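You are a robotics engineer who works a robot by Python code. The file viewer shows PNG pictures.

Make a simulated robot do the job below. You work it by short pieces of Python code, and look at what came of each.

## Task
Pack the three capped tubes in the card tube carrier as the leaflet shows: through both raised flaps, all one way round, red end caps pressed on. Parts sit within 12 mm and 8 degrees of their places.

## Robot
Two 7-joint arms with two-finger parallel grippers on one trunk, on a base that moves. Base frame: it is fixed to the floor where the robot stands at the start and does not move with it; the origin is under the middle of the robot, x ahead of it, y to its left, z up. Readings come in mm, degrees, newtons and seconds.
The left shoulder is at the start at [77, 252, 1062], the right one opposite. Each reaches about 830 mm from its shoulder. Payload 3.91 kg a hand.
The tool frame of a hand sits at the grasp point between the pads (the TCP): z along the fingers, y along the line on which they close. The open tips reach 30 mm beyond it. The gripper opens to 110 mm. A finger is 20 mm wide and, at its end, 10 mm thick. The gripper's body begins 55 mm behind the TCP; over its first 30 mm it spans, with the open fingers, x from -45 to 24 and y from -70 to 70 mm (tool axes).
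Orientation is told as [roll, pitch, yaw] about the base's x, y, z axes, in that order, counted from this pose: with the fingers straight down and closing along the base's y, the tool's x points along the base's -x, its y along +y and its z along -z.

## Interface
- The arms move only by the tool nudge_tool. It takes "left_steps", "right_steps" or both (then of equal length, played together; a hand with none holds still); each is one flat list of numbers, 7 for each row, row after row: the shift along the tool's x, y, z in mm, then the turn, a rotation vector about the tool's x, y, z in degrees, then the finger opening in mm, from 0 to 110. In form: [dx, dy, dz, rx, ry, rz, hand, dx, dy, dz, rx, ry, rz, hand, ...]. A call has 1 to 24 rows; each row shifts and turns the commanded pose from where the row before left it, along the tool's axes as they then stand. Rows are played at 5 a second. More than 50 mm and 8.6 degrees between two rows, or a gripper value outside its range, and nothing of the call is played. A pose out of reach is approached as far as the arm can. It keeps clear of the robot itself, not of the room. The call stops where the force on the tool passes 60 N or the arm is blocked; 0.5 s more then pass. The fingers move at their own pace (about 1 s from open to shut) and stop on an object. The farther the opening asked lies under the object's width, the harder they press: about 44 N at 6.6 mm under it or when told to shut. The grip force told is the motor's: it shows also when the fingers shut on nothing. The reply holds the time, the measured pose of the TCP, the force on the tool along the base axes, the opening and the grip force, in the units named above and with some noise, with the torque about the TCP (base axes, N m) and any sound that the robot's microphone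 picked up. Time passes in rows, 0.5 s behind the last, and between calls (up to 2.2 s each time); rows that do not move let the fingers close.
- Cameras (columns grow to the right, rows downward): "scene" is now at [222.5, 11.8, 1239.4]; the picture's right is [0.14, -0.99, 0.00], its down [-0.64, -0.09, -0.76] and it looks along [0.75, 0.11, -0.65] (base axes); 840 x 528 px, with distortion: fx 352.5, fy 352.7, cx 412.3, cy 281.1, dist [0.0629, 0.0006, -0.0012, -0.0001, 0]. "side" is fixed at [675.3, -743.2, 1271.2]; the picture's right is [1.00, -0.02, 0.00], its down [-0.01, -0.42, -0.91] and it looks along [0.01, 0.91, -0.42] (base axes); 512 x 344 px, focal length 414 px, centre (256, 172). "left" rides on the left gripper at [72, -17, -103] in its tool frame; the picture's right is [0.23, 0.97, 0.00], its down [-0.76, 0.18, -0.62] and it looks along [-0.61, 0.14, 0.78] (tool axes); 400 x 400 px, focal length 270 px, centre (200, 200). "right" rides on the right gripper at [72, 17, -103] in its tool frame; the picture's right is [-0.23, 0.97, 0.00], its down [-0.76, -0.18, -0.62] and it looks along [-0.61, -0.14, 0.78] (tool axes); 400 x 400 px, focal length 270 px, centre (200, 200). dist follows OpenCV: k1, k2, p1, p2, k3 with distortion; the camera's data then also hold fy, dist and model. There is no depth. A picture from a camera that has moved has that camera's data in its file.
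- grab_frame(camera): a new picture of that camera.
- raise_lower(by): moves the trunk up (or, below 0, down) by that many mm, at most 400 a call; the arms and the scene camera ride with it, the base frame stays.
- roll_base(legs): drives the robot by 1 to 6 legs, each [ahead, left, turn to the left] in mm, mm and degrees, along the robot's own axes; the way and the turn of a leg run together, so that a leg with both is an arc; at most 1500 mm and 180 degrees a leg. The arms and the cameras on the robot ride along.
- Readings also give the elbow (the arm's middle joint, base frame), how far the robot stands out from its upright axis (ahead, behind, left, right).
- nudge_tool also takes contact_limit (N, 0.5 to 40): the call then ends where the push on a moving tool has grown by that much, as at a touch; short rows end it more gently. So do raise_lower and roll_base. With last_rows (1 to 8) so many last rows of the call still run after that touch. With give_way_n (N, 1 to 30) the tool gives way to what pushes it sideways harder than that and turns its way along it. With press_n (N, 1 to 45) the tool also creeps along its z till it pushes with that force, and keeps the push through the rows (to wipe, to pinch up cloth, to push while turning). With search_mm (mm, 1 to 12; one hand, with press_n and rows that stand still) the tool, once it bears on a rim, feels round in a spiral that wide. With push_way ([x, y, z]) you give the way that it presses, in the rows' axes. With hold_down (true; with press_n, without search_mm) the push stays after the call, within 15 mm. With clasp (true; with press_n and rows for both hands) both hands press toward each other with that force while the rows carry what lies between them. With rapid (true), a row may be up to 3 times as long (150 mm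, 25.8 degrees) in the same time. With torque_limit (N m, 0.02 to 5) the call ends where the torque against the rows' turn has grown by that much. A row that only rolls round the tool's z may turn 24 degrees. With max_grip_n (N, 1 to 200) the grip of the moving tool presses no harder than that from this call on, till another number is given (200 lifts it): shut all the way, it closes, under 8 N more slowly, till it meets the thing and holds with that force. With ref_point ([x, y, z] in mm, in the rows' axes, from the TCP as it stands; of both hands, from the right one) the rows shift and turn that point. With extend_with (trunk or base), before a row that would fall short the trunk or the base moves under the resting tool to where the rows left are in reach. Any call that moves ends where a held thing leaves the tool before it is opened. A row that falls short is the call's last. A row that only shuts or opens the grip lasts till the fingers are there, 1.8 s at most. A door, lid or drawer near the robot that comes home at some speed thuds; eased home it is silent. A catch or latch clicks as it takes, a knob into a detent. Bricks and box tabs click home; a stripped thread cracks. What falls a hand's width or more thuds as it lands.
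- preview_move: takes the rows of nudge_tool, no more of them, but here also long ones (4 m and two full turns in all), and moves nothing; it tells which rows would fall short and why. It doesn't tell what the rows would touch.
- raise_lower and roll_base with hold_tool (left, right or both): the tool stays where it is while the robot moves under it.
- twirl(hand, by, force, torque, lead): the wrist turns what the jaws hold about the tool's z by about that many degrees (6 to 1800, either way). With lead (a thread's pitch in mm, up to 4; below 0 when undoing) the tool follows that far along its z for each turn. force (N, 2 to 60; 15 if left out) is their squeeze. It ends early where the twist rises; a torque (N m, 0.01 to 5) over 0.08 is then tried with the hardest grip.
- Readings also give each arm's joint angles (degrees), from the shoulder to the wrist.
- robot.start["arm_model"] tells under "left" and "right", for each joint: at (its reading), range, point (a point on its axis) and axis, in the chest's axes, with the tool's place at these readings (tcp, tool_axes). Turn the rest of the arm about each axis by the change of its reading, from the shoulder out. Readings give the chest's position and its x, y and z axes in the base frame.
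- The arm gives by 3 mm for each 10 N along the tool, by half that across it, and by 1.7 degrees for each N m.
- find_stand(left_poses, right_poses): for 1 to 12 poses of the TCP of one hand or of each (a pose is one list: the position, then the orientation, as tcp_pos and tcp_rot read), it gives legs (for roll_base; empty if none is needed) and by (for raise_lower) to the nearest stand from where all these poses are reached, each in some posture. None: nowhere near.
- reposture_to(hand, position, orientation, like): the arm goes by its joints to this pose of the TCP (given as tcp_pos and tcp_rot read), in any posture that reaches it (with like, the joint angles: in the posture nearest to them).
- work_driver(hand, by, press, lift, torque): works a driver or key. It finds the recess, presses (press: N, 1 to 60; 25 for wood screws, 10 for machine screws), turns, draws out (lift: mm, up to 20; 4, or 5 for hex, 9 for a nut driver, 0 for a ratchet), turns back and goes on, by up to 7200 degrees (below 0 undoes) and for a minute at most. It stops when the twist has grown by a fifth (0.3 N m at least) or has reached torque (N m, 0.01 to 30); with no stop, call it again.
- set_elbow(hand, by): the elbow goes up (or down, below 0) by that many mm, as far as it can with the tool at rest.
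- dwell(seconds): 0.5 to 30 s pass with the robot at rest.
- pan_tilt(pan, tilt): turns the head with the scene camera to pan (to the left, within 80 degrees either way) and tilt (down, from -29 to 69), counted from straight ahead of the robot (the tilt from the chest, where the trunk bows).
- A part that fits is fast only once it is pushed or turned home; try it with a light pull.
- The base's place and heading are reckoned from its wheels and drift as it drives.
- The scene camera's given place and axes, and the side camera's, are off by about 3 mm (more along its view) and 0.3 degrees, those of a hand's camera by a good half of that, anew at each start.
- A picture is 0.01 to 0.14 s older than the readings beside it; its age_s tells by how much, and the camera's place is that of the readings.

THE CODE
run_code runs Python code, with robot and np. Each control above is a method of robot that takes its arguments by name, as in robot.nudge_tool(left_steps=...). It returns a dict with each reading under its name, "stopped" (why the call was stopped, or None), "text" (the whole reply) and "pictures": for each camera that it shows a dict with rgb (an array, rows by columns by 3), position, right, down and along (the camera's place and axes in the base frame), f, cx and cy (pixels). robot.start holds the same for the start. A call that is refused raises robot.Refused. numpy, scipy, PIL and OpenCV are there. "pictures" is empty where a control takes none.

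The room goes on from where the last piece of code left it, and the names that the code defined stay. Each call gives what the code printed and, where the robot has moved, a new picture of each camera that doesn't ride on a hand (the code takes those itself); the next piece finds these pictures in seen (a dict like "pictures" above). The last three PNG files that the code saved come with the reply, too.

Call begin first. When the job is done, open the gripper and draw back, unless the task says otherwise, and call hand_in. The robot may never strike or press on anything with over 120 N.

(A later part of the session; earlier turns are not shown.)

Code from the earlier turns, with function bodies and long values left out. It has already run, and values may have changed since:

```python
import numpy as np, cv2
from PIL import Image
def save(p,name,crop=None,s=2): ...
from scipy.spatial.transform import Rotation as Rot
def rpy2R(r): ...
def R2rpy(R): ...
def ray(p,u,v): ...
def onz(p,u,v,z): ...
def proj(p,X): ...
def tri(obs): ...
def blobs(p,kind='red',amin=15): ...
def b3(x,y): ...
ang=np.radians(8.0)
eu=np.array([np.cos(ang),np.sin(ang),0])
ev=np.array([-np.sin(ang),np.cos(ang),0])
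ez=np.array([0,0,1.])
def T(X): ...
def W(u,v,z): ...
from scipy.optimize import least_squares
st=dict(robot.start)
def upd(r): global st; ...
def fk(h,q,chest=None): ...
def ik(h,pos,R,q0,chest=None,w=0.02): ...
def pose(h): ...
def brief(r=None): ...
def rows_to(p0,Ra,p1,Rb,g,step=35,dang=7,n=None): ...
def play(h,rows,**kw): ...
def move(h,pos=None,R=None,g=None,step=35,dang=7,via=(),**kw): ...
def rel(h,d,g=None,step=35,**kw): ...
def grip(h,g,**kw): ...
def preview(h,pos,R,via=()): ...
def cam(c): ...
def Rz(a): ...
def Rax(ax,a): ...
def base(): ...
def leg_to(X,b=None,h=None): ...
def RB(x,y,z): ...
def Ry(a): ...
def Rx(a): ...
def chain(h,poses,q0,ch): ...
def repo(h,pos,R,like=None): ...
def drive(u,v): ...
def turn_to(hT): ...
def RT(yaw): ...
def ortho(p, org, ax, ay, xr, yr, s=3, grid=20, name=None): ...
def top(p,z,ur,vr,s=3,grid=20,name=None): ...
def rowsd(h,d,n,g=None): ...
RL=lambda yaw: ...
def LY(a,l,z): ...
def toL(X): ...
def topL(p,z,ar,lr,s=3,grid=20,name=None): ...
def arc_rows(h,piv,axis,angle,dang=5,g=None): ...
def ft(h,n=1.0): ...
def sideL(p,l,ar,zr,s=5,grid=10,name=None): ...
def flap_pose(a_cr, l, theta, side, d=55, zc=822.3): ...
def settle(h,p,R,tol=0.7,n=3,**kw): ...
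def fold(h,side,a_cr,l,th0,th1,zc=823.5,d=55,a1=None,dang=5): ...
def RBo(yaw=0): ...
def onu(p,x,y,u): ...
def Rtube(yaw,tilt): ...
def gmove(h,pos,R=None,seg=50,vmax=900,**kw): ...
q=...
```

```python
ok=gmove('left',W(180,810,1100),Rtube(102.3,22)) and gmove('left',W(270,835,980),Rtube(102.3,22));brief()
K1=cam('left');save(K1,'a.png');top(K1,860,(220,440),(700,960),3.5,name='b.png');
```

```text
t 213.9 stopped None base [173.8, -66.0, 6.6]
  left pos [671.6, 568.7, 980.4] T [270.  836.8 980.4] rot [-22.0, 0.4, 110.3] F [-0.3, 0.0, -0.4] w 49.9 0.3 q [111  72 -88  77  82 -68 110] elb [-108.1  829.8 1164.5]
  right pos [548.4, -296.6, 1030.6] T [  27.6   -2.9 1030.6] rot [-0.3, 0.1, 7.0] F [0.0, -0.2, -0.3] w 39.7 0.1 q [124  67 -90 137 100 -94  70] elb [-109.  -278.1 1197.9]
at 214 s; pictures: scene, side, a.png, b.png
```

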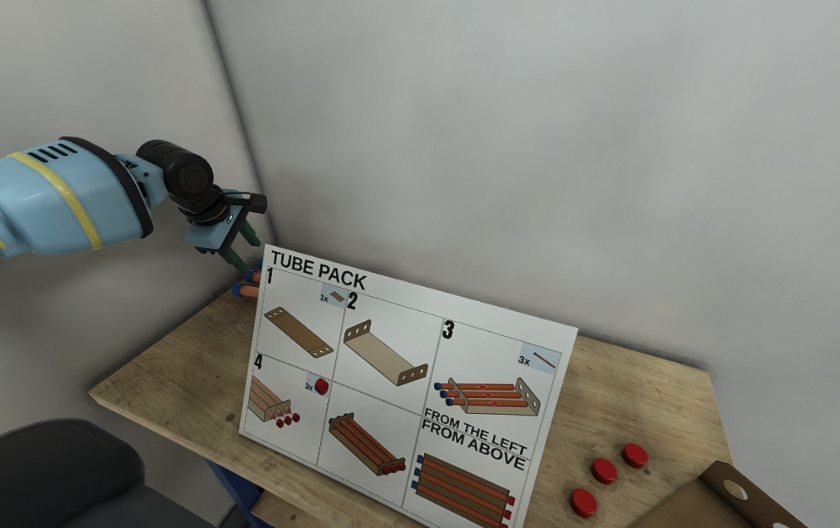

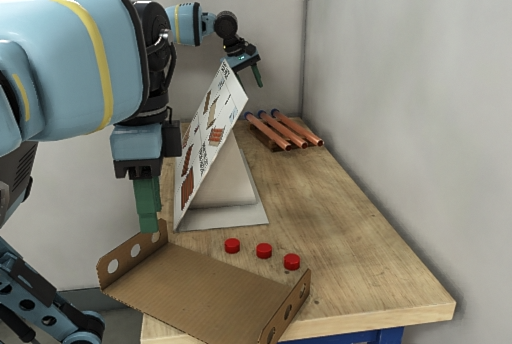

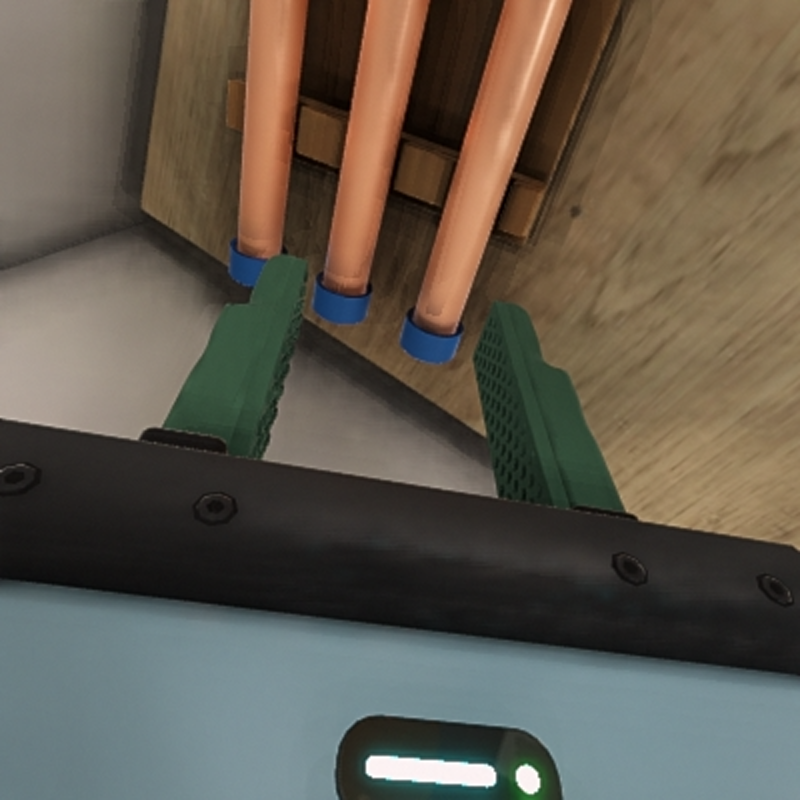

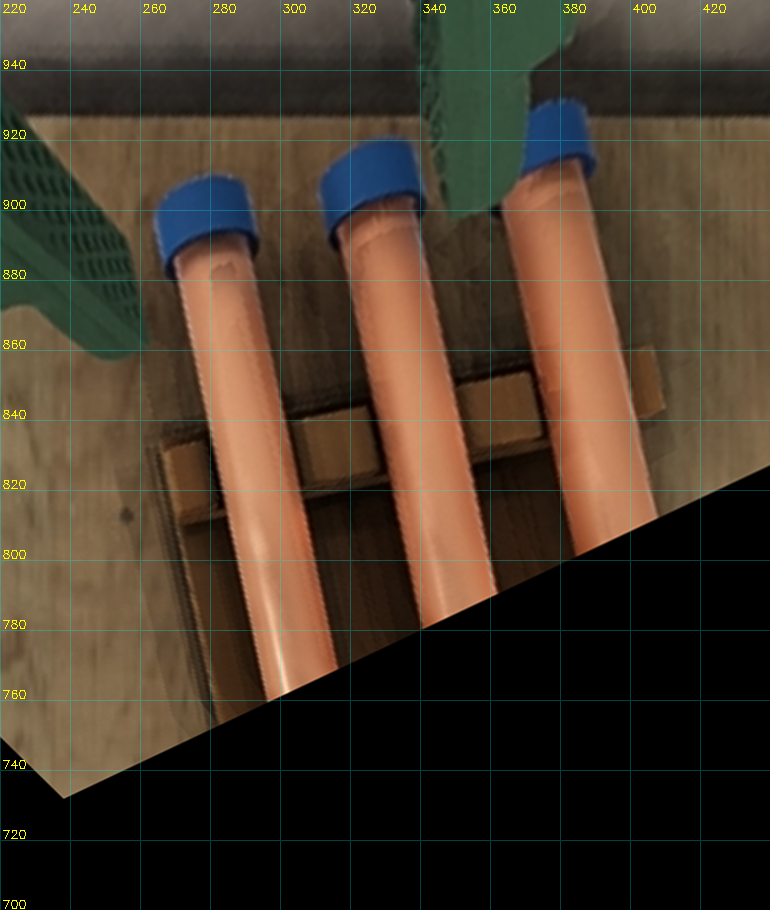

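```python
from scipy.ndimage import map_coordinates, gaussian_filter, gaussian_filter1d
def sil(p,P1,P2,rad,ss):
    o=np.array(p['position']);d=(P2-P1)/np.linalg.norm(P2-P1)
    w=o-P1;w=w-(w@d)*d;Dd=np.linalg.norm(w);w/=Dd;n=np.cross(d,w);c=rad/Dd;s=np.sqrt(1-c*c)
    return [P1+np.outer(ss,d)+rad*(c*w+sg*s*n) for sg in (1,-1)]
def edge_search(p,pts,nrm,rng=4,chan=None):
    im=p['rgb'].astype(float);ts=np.arange(-rng-1.5,rng+1.51,.25);out=[];wt=[]
    for x,n in zip(pts,nrm):
        xy=x+ts[:,None]*n
        if xy.min()<1 or xy[:,0].max()>im.shape[1]-2 or xy[:,1].max()>im.shape[0]-2: out.append([np.nan]*2);wt.append(0);continue
        pr=np.stack([map_coordinates(im[...,c],[xy[:,1],xy[:,0]],order=1) for c in range(3)],1)
        if chan is not None: pr=chan(pr)[:,None]
        g=np.linalg.norm(gaussian_filter1d(pr,2.5,axis=0,order=1),axis=1)*4;g[:6]=0;g[-6:]=0
        i=int(np.argmax(g));den=g[i-1]-2*g[i]+g[i+1]
        t=ts[i]+(.25*.5*(g[i-1]-g[i+1])/den if den<0 else 0)
        out.append(x+t*n);wt.append(g[i])
    return np.array(out),np.array(wt)
def tube_edges(p,P1,P2,rad,ss,rng=4,chan=None,wmin=8):
    res=[]
    for E in sil(p,P1,P2,rad,ss):
        uv=proj(p,E);t=uv[-1]-uv[0];t/=np.linalg.norm(t);n=np.array([-t[1],t[0]])
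        e,w=edge_search(p,uv,[n]*len(uv),rng,chan);res.append(e[w>wmin])
    return np.vstack(res)
def rays(p,E): return np.array([ray(p,*e)[1] for e in E])
def fit_tube(views,P1,P2,rad=11.,freerad=False,rngs=(5,2.5),chan=None,prior=None):
    d=(P2-P1)/np.linalg.norm(P2-P1);e1=np.cross(ez,d);e1/=np.linalg.norm(e1);e2=np.cross(d,e1)
    x=np.zeros(5)
    def geo(x): return P1+x[0]*e1+x[1]*e2,P2+x[2]*e1+x[3]*e2,rad+(x[4] if freerad else 0)
    for rng in rngs:
        Q1,Q2,rr=geo(x);Es=[tube_edges(p,Q1,Q2,rr,ss,rng,chan) for p,ss in views];Rs=[rays(p,E) for (p,_),E in zip(views,Es)]
        def f(x):
            Q1,Q2,rr=geo(x);dd=(Q2-Q1)/np.linalg.norm(Q2-Q1);o=[]
            for (p,_),Rr in zip(views,Rs):
                n=np.cross(Rr,dd);n/=np.linalg.norm(n,axis=1)[:,None];o.append(np.abs(n@(Q1-p['position']))-rr)
            return np.r_[np.concatenate(o),x*0.01,(prior(Q1,Q2) if prior else [])]
        s=least_squares(f,x,loss='soft_l1',f_scale=.3);x=s.x
    return geo(x)+(np.median(np.abs(s.fun)),Es)
def show(p,pts,name,crop=None,s=3,col=(0,255,0),pts2=None):
    im=p['rgb'];crop=crop or (0,0,im.shape[1],im.shape[0]);im=cv2.resize(im[crop[1]:crop[3],crop[0]:crop[2]],None,fx=s,fy=s,interpolation=cv2.INTER_CUBIC)
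    for P,c in ((pts,col),(pts2,(255,255,0))):
        if P is None: continue
        for x,y in np.atleast_2d(P):
            if np.isfinite(x): cv2.circle(im,(int(round((x-crop[0]+.5)*s-.5)),int(round((y-crop[1]+.5)*s-.5))),1,c,-1)
    if name: Image.fromarray(im).save(name)
    return im
ok=gmove('left',W(305,850,935),Rtube(101.5,0));brief()
K2=cam('left')
cu=lambda pr:(pr[:,0]-pr[:,1])*2.0
Q1,Q2,rr,res,Es=fit_tube([(K1,np.arange(10,115,3.)),(K2,np.arange(10,100,3.))],W(280,890,860),W(306,765,860),freerad=True,rngs=(7,3,2),chan=cu)
print(T(Q1),T(Q2),rr,res);show(K1,Es[0],'a.png',s=2);show(K2,Es[1],'b.png',s=2);
```

```text
t 216.1 stopped None base [173.7, -66.0, 6.6]
  left pos [705.4, 586.5, 936.1] T [305.9 849.7 936.1] rot [-0.1, 0.1, 109.8] F [-0.8, -1.0, 0.4] w 49.9 0.1 q [110  42 -93  20  94 -86  82] elb [  25.2  716.1 1147.5]
  right pos [548.1, -296.4, 1030.8] T [  27.3   -2.7 1030.8] rot [-0.3, 0.1, 7.0] F [-0.6, -0.2, 0.3] w 39.7 0.0 q [125  67 -90 137 100 -94  70] elb [-108.7 -278.5 1198.3]
[280.4 890.1 855.2] [307.  765.2 855.6] 10.667300206052174 0.13524146102730406
at 216 s; pictures: scene, side, a.png, b.png
```

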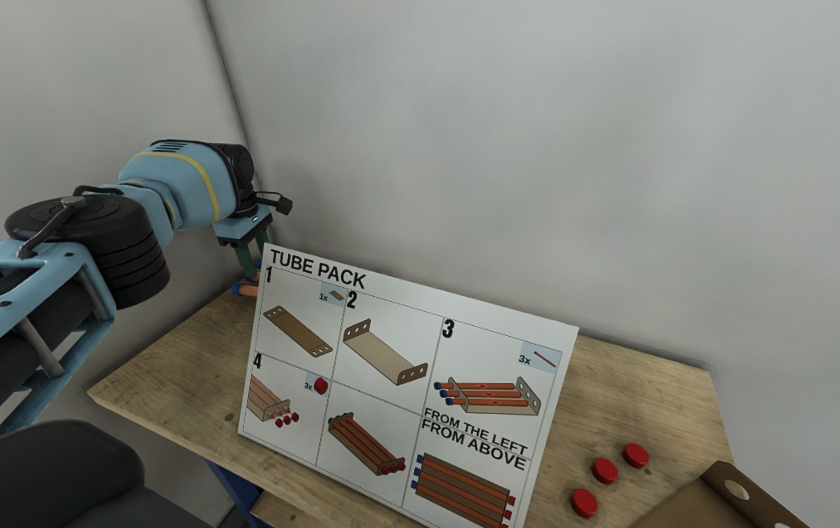

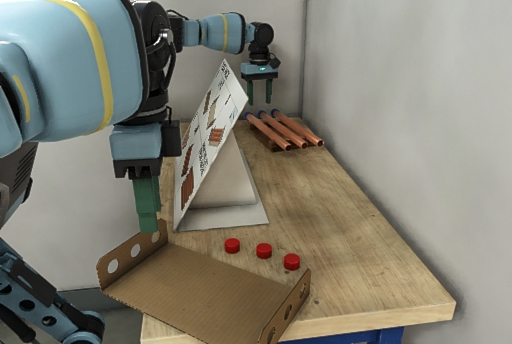

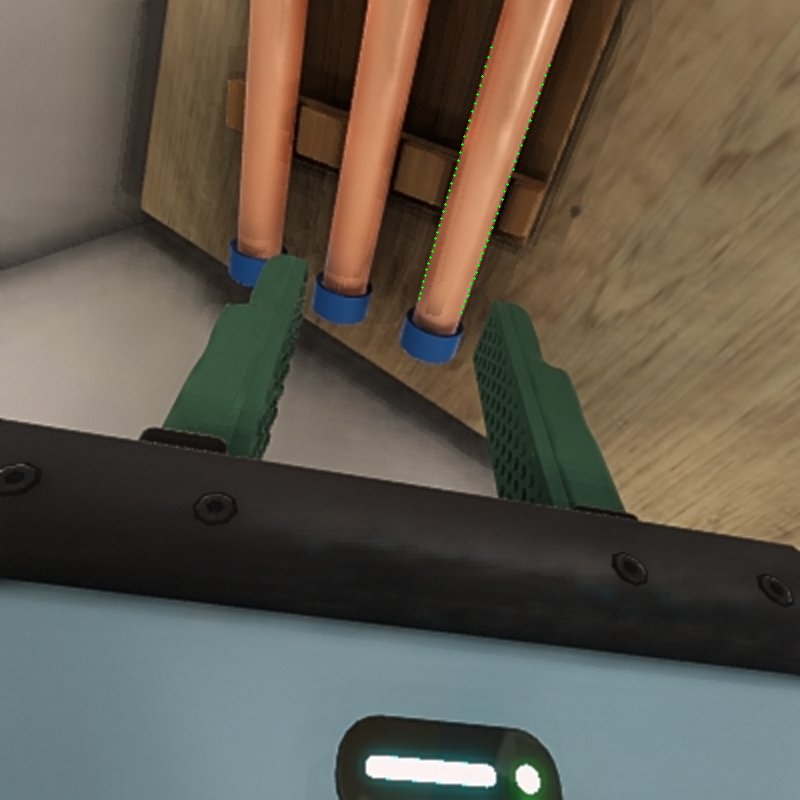

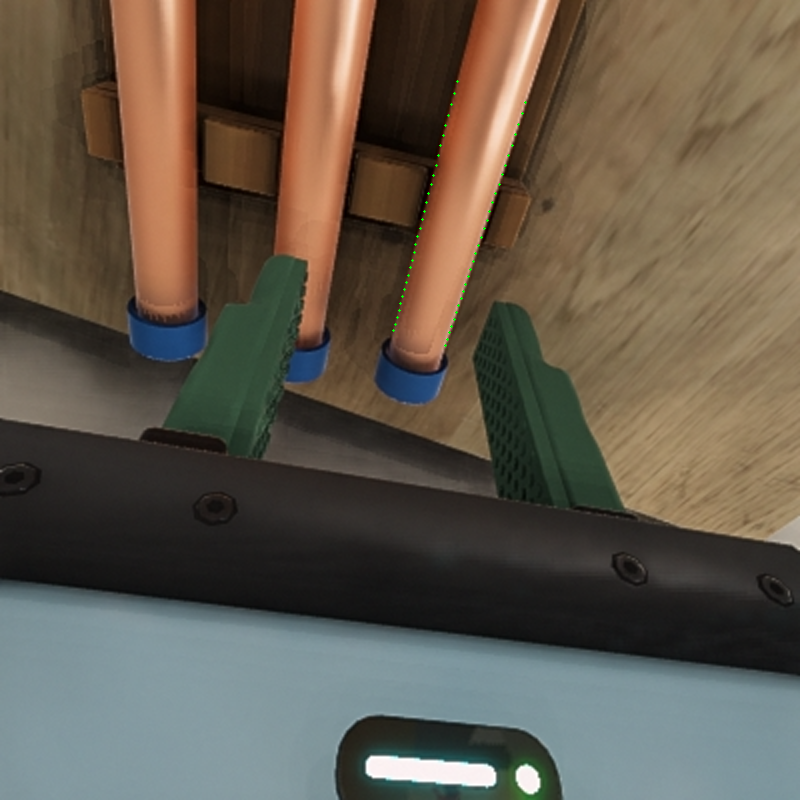

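```python
dt=(Q2-Q1);dt[2]=0;dt/=np.linalg.norm(dt);yawt=np.degrees(np.arctan2(-dt@ev,-dt@eu));print(yawt)
et=np.cross(ez,dt)
ortho(K2,Q1*[1,1,0]+[0,0,855.4],dt,et,(-40,60),(-30,130),6,10,'b.png')
Rg=Rtube(yawt,20);G=Q1+dt*9;G[2]=855.4
tp=G-15*Rg[:,2]
ok=gmove('left',tp-45*Rg[:,2],Rg,g=38);print(settle('left',tp-45*Rg[:,2],Rg,n=1));brief()
K3=cam('left');show(K3,proj(K3,np.vstack(sil(K3,Q1,Q2,11,np.arange(-20,80,5.)))),'a.png',s=2,pts2=proj(K3,[G-10*dt+11*ez,G+10*dt+11*ez]));
```

```text
102.01432027355827
1.5143702954667304
t 218.8 stopped None base [173.7, -66.0, 6.6]
  left pos [659.4, 606.8, 912.6] T [263.2 876.2 912.6] rot [-19.8, 0.2, 110.0] F [0.9, 0.3, 0.2] w 37.7 0.0 q [105  71 -91  68  87 -61 102] elb [-100.7  825.5 1140.2]
  right pos [548.6, -296.7, 1030.4] T [  27.7   -3.1 1030.4] rot [-0.3, 0.2, 7.0] F [-0.3, -0.1, 1.2] w 39.7 0.1 q [125  67 -90 137 100 -94  70] elb [-108.7 -278.5 1198.3]
at 219 s; pictures: scene, side, b.png, a.png
```

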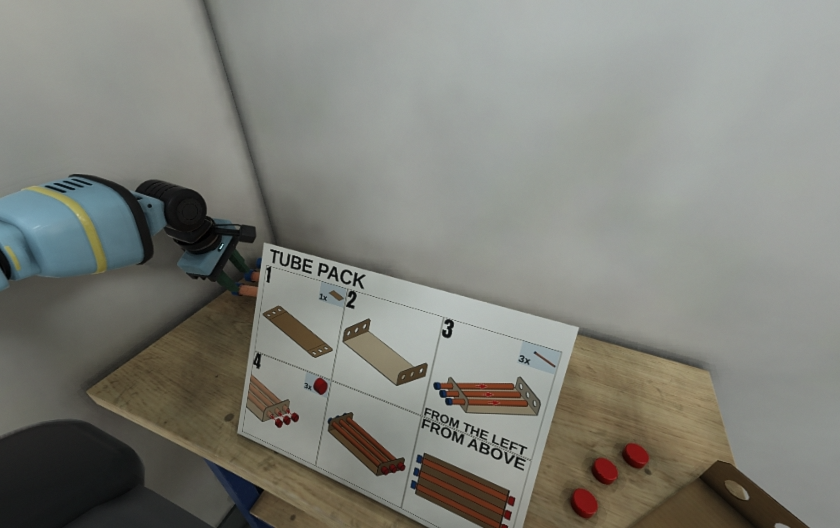

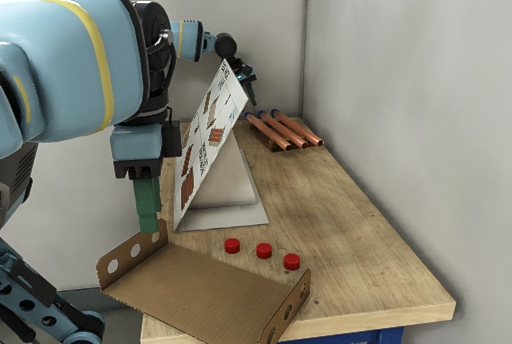

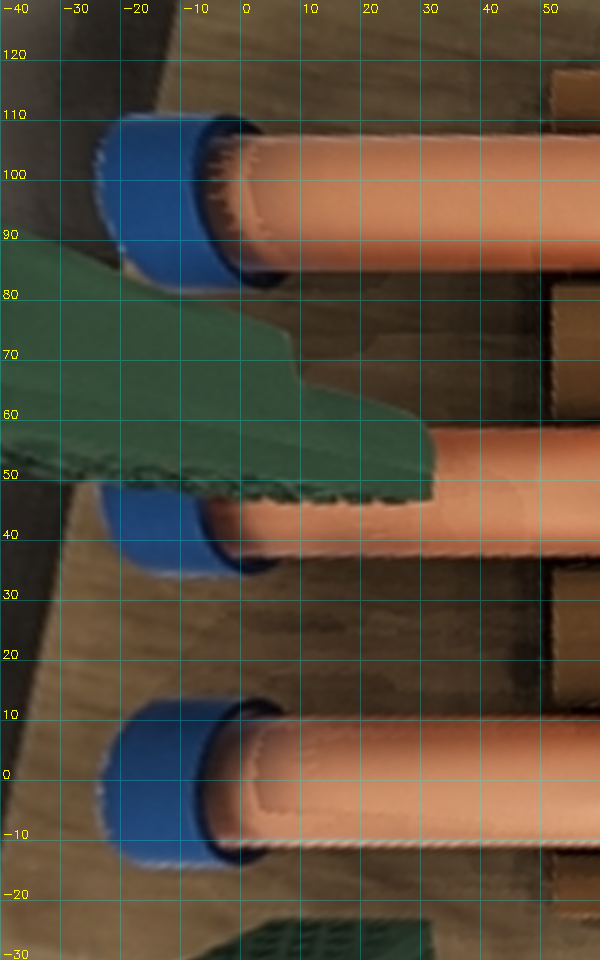

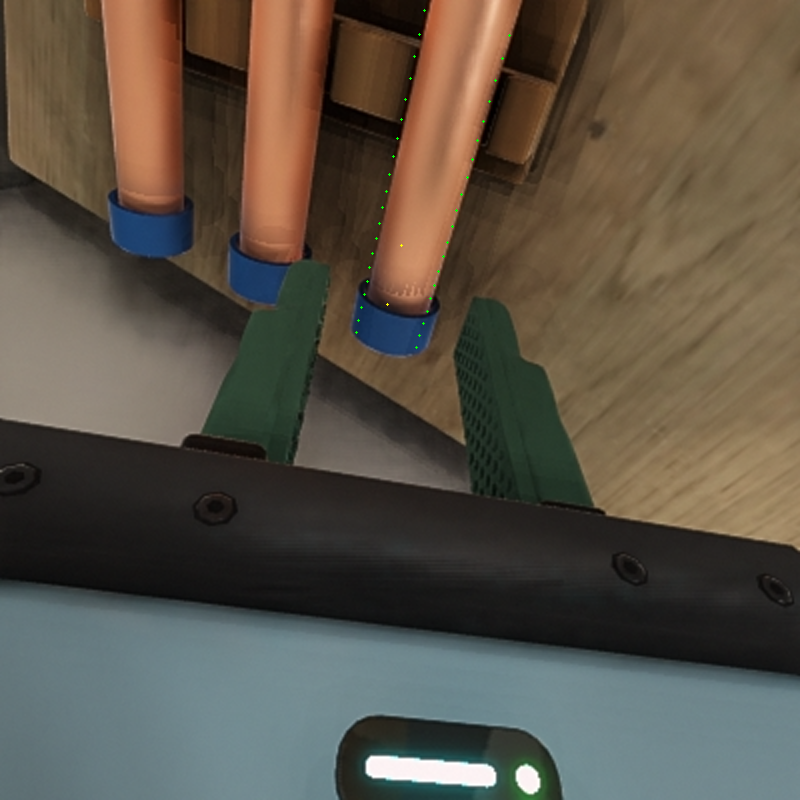

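```python
Q1,Q2,rr,res,Es=fit_tube([(K1,np.arange(10,115,3.)),(K2,np.arange(10,100,3.)),(K3,np.arange(8,80,2.))],Q1,Q2,freerad=True,rngs=(4,2),chan=cu)
print(T(Q1),T(Q2),rr,res)
G=Q1+dt*13;tp=G-15*Rg[:,2]
r=move('left',tp,Rg,step=5,contact_limit=4);print(T(pose('left')[0]),T(tp))
print(settle('left',tp,Rg,n=1))
F0,M0=ft('left')
r=grip('left',0,max_grip_n=200);F1,M1=ft('left');brief()
r=rel('left',[0,0,22],step=4);F2,M2=ft('left',2);print(M2@et)
K4=cam('left');save(K4,'a.png');save(cam('side'),'b.png',(200,60,360,180),6)
```

```text
[280.1 890.  853.3] [307.  765.2 855.4] 10.715060791156537 0.20141905985023012
[275.4 877.1 869. ] [277.8 876.2 867.4]
2.402331611489441
F(A,L,z) [-0.7  0.2  0.7] M [0.031, 0.007, 0.02] pos [-378.6  744.8  865.5] w 37.7
F(A,L,z) [-1.9 -1.7 -0.2] M [-0.02, 0.07, -0.03] pos [-379.6  743.9  866.3] w 21.2
t 224.3 stopped None base [173.7, -66.0, 6.6]
  left pos [673.5, 608.4, 866.3] T [277.4 875.8 866.3] rot [-20.0, -0.1, 110.0] F [-2.5, -0.4, -0.2] w 21.2 44.1 q [ 99  66 -90  61  88 -55 100] elb [ -81.4  813.1 1125.1]
  right pos [548.4, -296.6, 1030.5] T [  27.6   -2.9 1030.5] rot [-0.3, 0.2, 7.0] F [-0.4, 0.5, 0.6] w 39.7 0.0 q [125  67 -90 137 100 -94  70] elb [-108.7 -278.5 1198.3]
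F(A,L,z) [-1.1 -1.2 -0.2] M [0.022, 0.191, -0.41] pos [-377.   744.7  887.1] w 21.1
0.1640911023354503
at 228 s; pictures: scene, side, a.png, b.png
```

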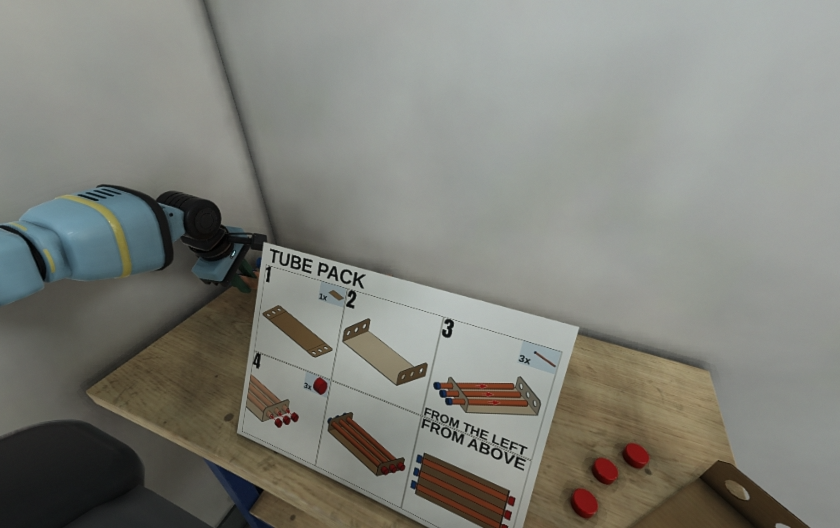

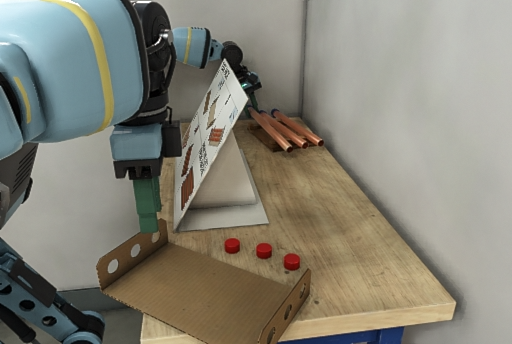

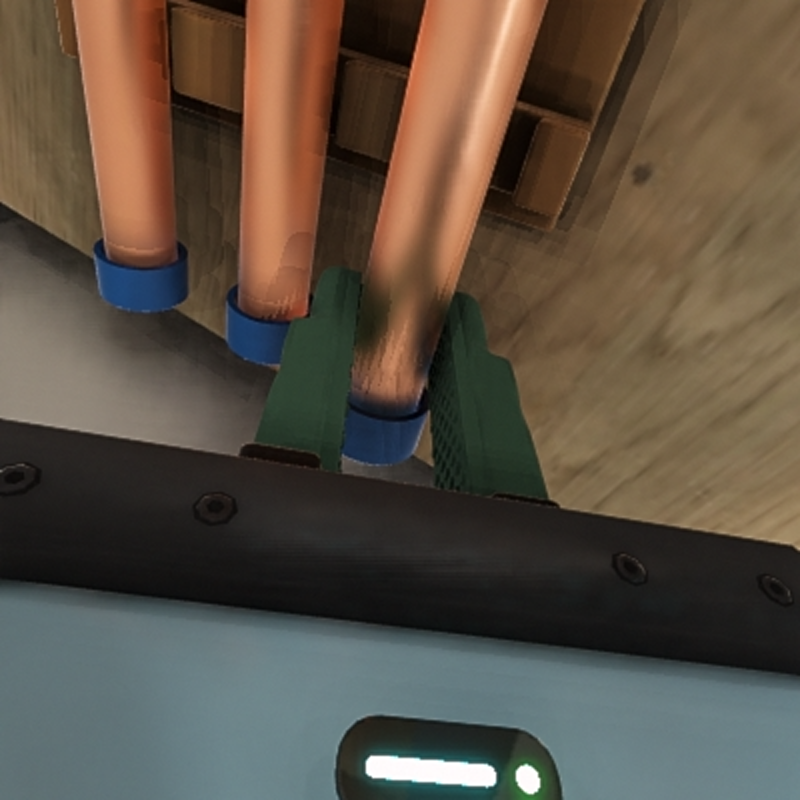

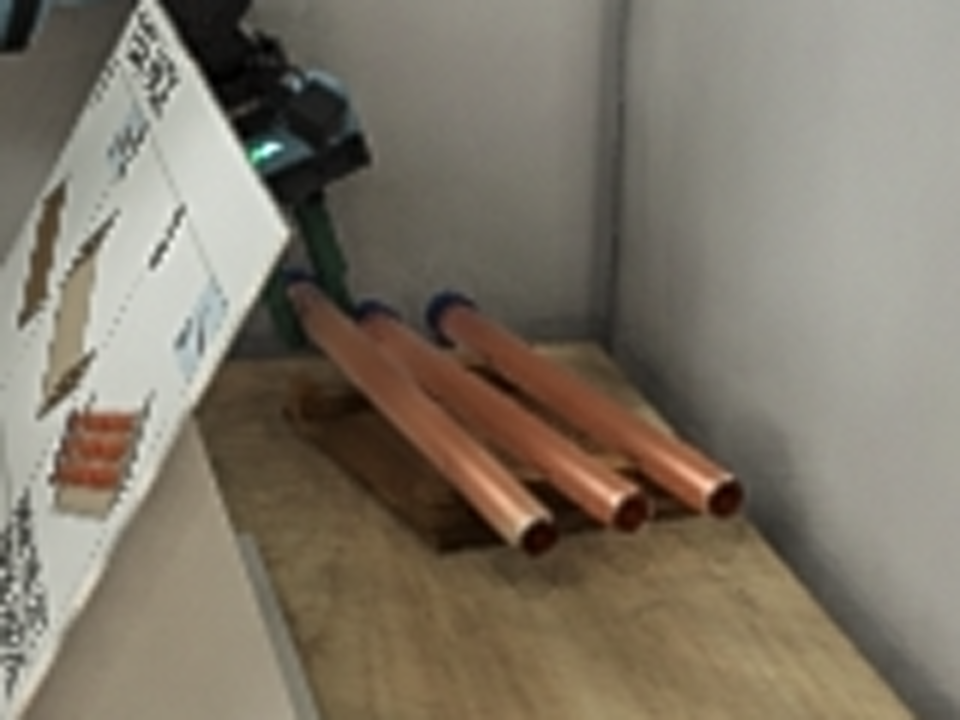

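```python
def tq(h,r=None):
    r=r or st;p,R=pose(h);return (R.T@np.array(r[h+'_ft_torque'])).round(2).tolist(),(R.T@np.array(r[h+'_wrist_force'])).round(1).tolist()
print(tq('left'))
r=rel('left',[0,0,-10],step=4);print(tq('left'));r=upd(robot.dwell(seconds=1));print(tq('left'))
r=rel('left',[0,0,-11],step=4,contact_limit=6);print(tq('left'));r=upd(robot.dwell(seconds=1));print(tq('left'),T(pose('left')[0]))
save(cam('side'),'b.png',(200,60,360,180),6)
```

```text
([-0.1, -0.01, 0.44], [-0.1, 1.6, -0.4])
([-0.04, 0.3, 0.28], [-1.6, 1.5, -1.3])
([-0.03, 0.26, 0.31], [-0.3, 1.3, 0.3])
([-0.01, 0.28, 0.08], [-0.6, 0.7, -2.5])
([-0.01, 0.3, -0.01], [0.8, 2.1, -2.2]) [279.3 875.7 869.8]
at 232 s; pictures: scene, side, b.png
```

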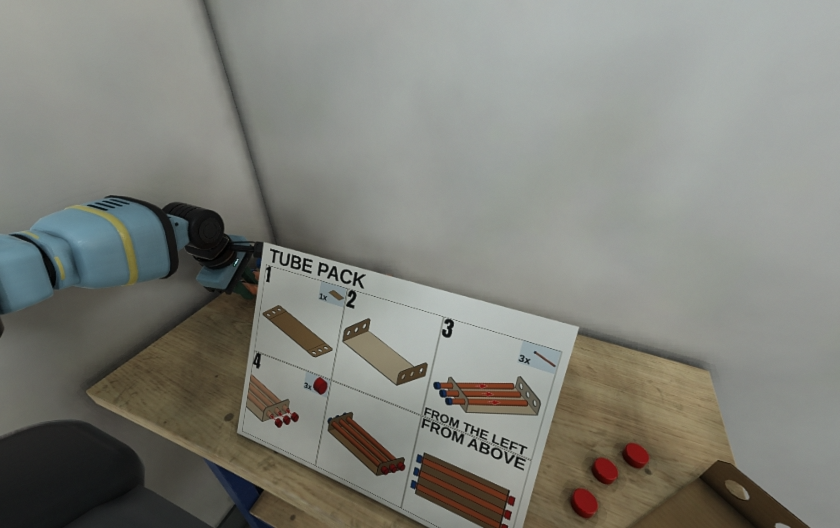

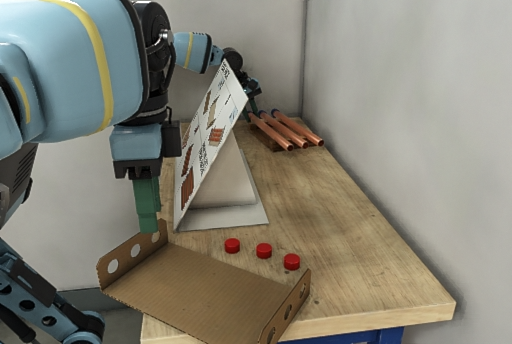

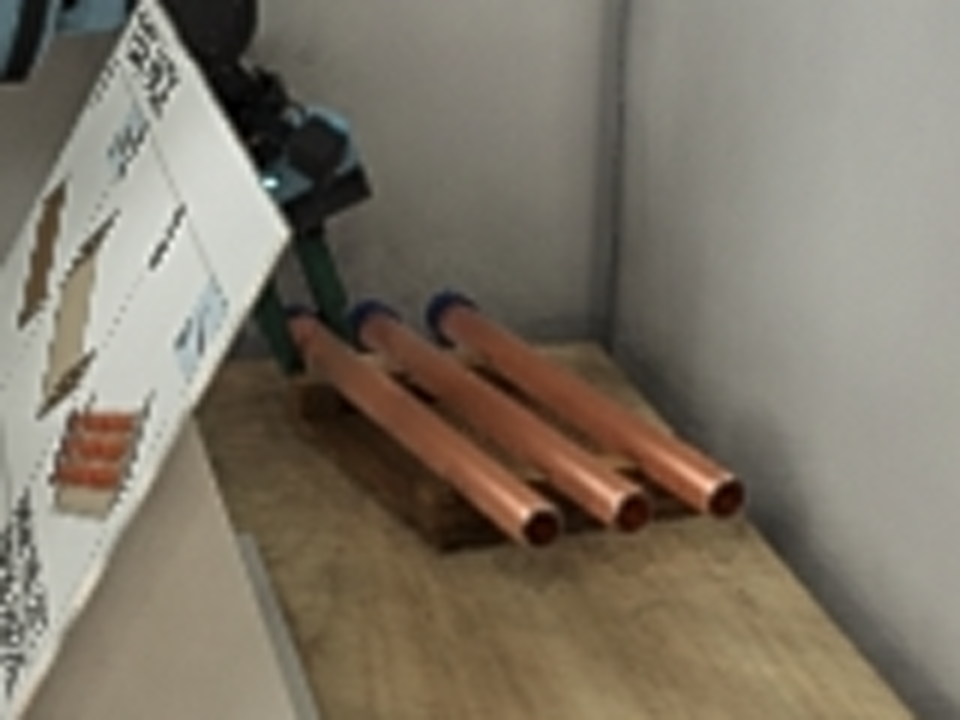

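```python
r=rel('left',[0,0,-2],step=2)
r=grip('left',38);r=rel('left',-45*Rg[:,2],step=10)
Q1[2]=855;Q2[2]=855
G=Q1+dt*90;tp=G-17*Rg[:,2]
r=move('left',tp-42*Rg[:,2],Rg,step=20);brief()
K3=cam('left')
Qa,Qb,rr,res,Es=fit_tube([(K3,np.arange(80,150,2.))],Q1,Q2,rad=10.8,rngs=(5,2),chan=cu,prior=lambda a,b:[(a[2]-855)*3,(b[2]-855)*3])
print(T(Qa),T(Qb),res);show(K3,Es[0],'a.png',s=2);
```

```text
t 236.7 stopped None base [173.8, -66.0, 6.6]
  left pos [683.9, 530.2, 910.4] T [276.8 797.  910.4] rot [-19.9, -0.1, 110.2] F [0.4, -0.2, 0.3] w 37.6 0.0 q [104  68 -90  80  79 -63 118] elb [ -88.6  818.8 1141. ]
  right pos [549.1, -297.5, 1029.6] T [  28.1   -3.9 1029.6] rot [-0.3, 0.2, 7.0] F [-0.3, -0.1, 0.3] w 39.7 0.2 q [125  67 -90 137 100 -94  70] elb [-112.4 -277.5 1196.9]
[282.4 890.5 855. ] [308.6 765.5 854.9] 0.11320889168504067
at 237 s; pictures: scene, side, a.png
```

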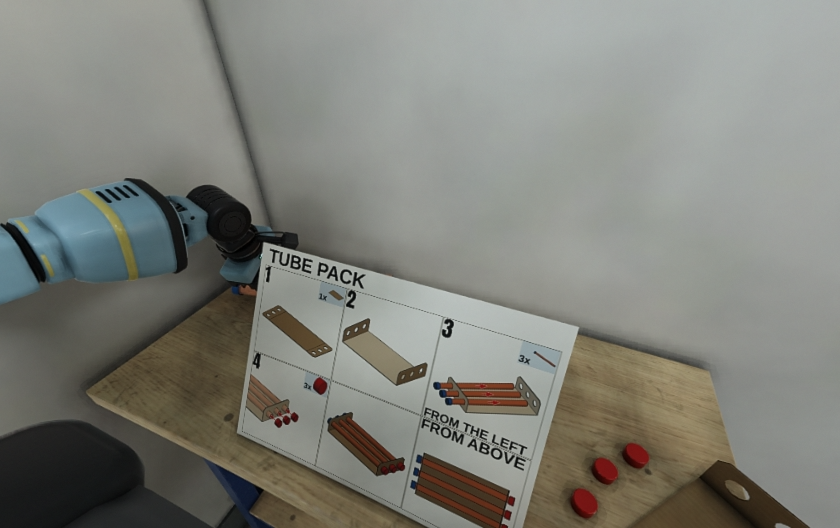

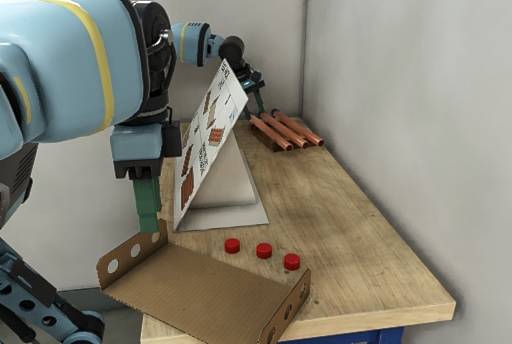

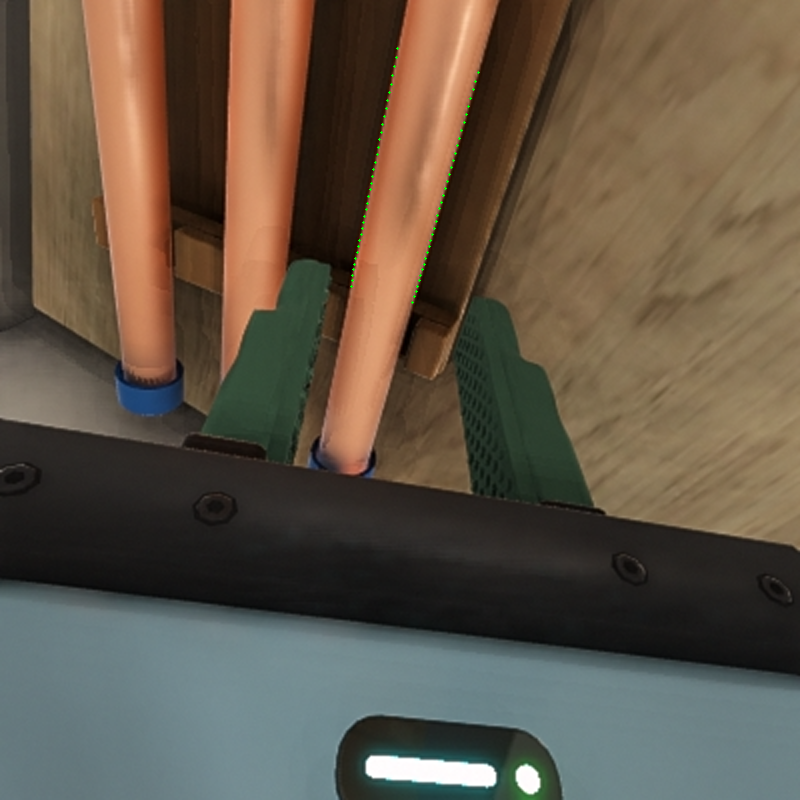

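```python
G=Qa+dt*90;tp=G-17*Rg[:,2]
r=move('left',tp,Rg,step=5,contact_limit=4);print(T(pose('left')[0]),T(tp));print(tq('left'))
r=grip('left',0,max_grip_n=200);print(tq('left'),st['left_grip_width'])
r=rel('left',[0,0,8],step=2);print(tq('left'))
r=rel('left',[0,0,22],step=4);r=upd(robot.dwell(seconds=2));print(tq('left'))
K4=cam('left');save(K4,'a.png');save(cam('side'),'b.png',(200,60,360,180),6)
```

```text
[295.6 801.2 871.6] [295.5 801.3 871. ]
([0.0, 0.0, 0.0], [-0.0, 0.0, -1.1])
([-0.03, 0.03, -0.03], [-0.2, 0.2, -0.1]) 21.1
([-0.03, -0.09, 0.02], [-0.1, 1.1, 1.8])
([-0.0, -0.09, 0.01], [-0.7, -0.1, 1.4])
at 245 s; pictures: scene, side, a.png, b.png
```

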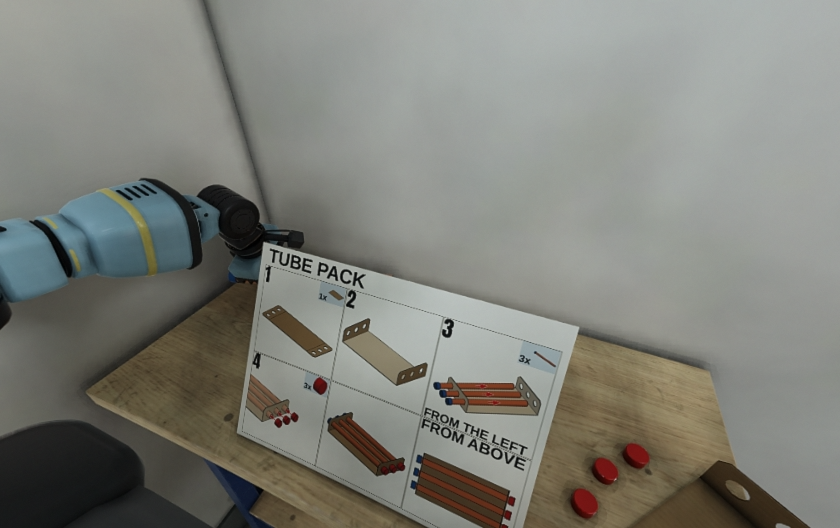

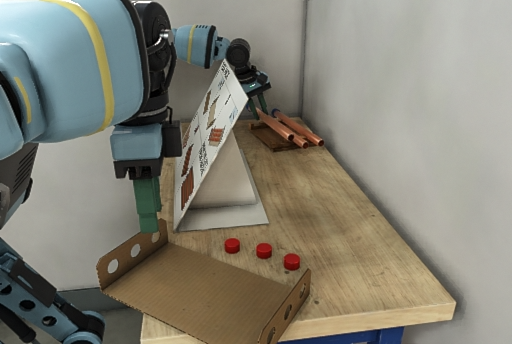

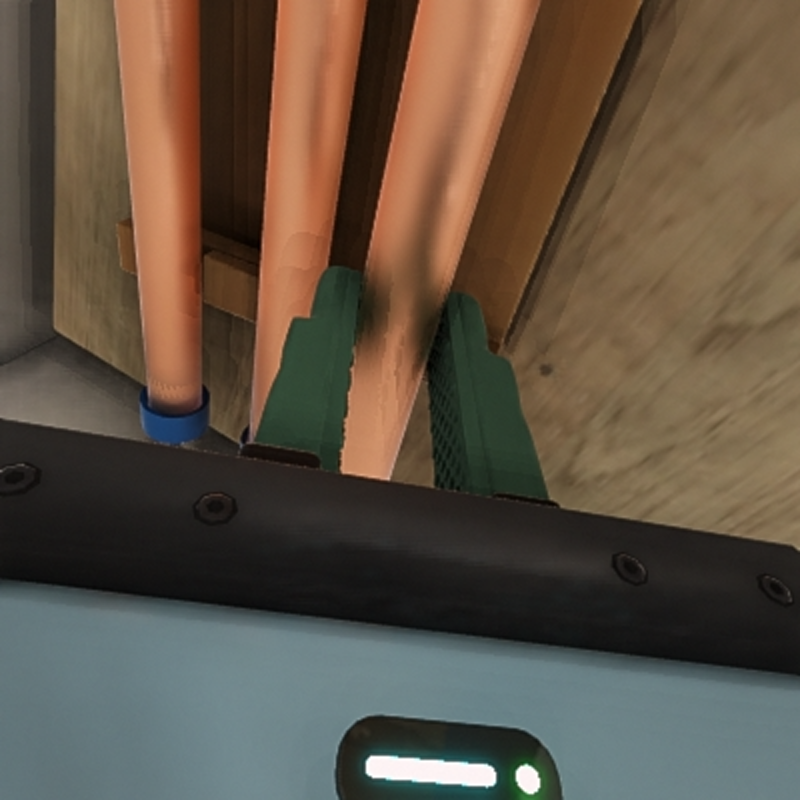

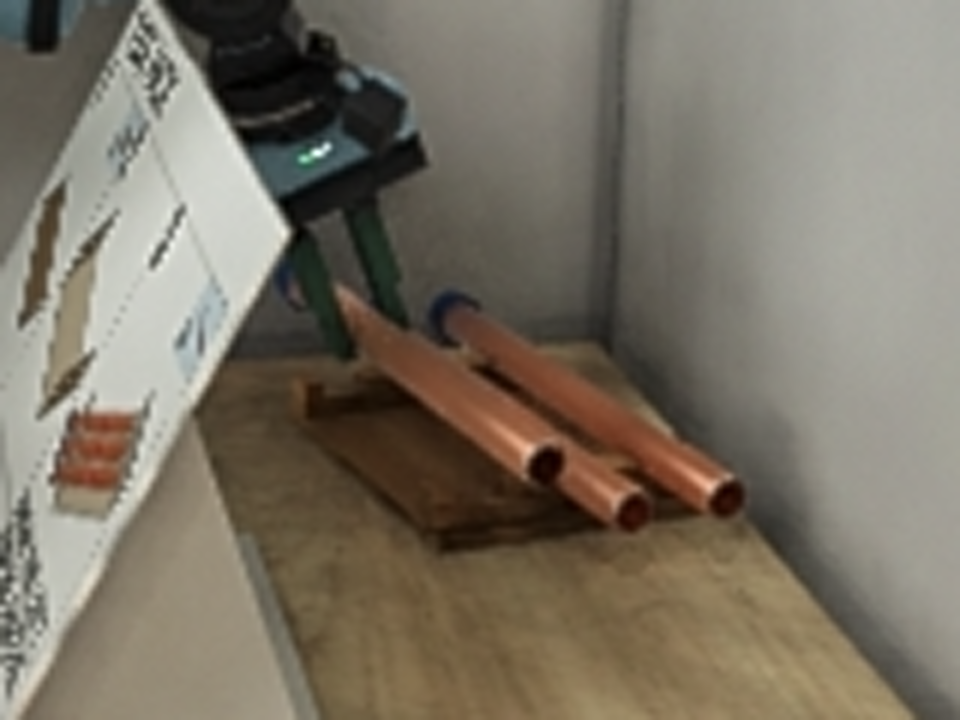

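```python
RACK=(T(base()[0]).copy(),base()[1]-np.degrees(ang));QA,QB=Qa.copy(),Qb.copy();print(RACK)
ok=gmove('left',W(285,800,1165),Rtube(102,22),step=25) and gmove('left',W(60,640,1165),Rtube(92,22),step=25);brief();print(tq('left'))
K5=cam('left');Image.fromarray(np.hstack([K4['rgb'],K5['rgb']])).save('a.png')
```

```text
(array([-311.4,  277.6,    0. ]), np.float64(-1.4000000000000004))
t 254.9 stopped None base [173.7, -66.0, 6.6]
  left pos [490.8, 344.5, 1164.1] T [  59.7  639.9 1164.1] rot [-22.1, 0.1, 99.9] F [-0.4, 0.5, -2.7] w 21.1 44.5 q [ 131   84  -70  133  100 -103  143] elb [-182.3  853.6 1195.3]
  right pos [549.1, -297.4, 1029.6] T [  28.1   -3.8 1029.6] rot [-0.3, 0.2, 7.0] F [0.3, -0.1, -0.1] w 39.7 0.0 q [124  67 -90 137 100 -94  70] elb [-109.7 -275.9 1196.5]
([-0.04, -0.06, 0.04], [-0.6, 1.3, 2.4])
at 255 s; pictures: scene, side, a.png
```

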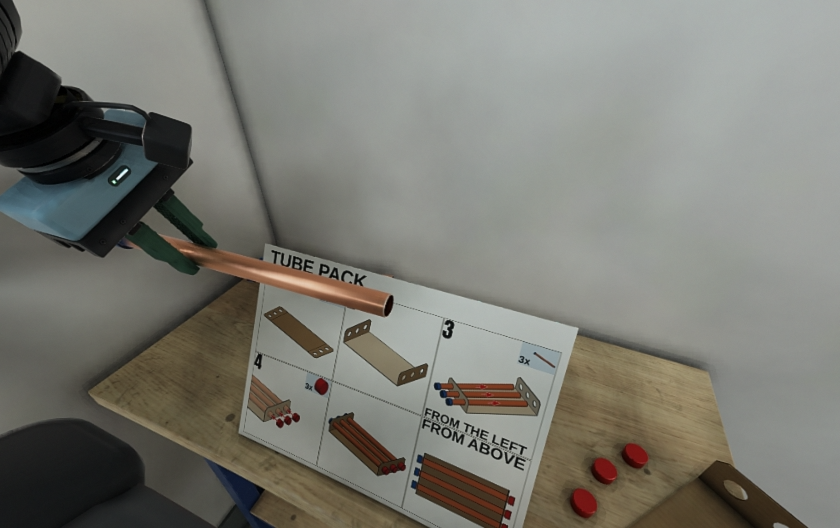

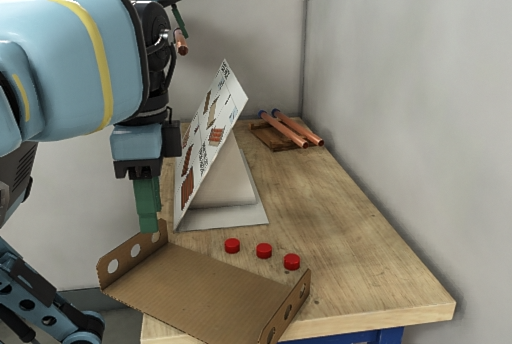

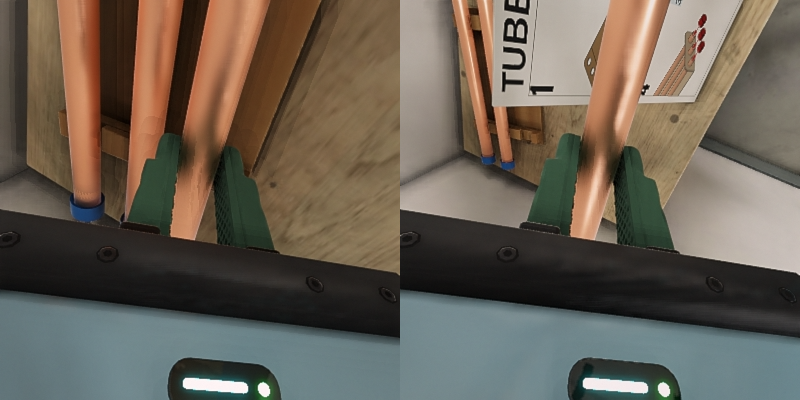

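```python
def to_work():
    for f in (lambda:drive(-390,200),lambda:drive(-360,-120),lambda:drive(-290,-300),lambda:turn_to(49.5),lambda:drive(-220,-290)):
        r=f()
        if r['stopped']: return False
    return True
print(to_work());r=upd(robot.pan_tilt(pan=0,tilt=50));brief()
S=cam('scene');topL(S,823.5,(-260,280),(-140,200),2,name='b.png');
```

```text
base T [-384.6  196.1    0. ] head -1.5 None
base T [-354.2 -116.8    0. ] head -1.2000000000000002 None
base T [-290.  -303.8    0. ] head -1.4000000000000004 None
base T [-295.2 -306.5    0. ] head 48.3 None
base T [-216.  -287.7    0. ] head 48.5 None
True
t 268.1 stopped None base [347.2, -612.4, 56.5]
  left pos [228.1, -106.2, 1164.7] T [-263.1  230.2 1164.7] rot [-21.9, 0.1, 150.1] F [0.4, -0.1, -1.9] w 21.1 44.3 q [ 131   84  -70  133  100 -103  143] elb [-579.6  179.1 1196.7]
  right pos [756.7, -475.0, 1030.3] T [ 209.  -208.6 1030.3] rot [-0.3, 0.2, 56.9] F [-0.3, 0.3, 1.3] w 39.7 0.1 q [124  67 -90 137 100 -94  70] elb [ 331.3 -489.5 1198. ]
at 268 s; pictures: scene, side, b.png
```

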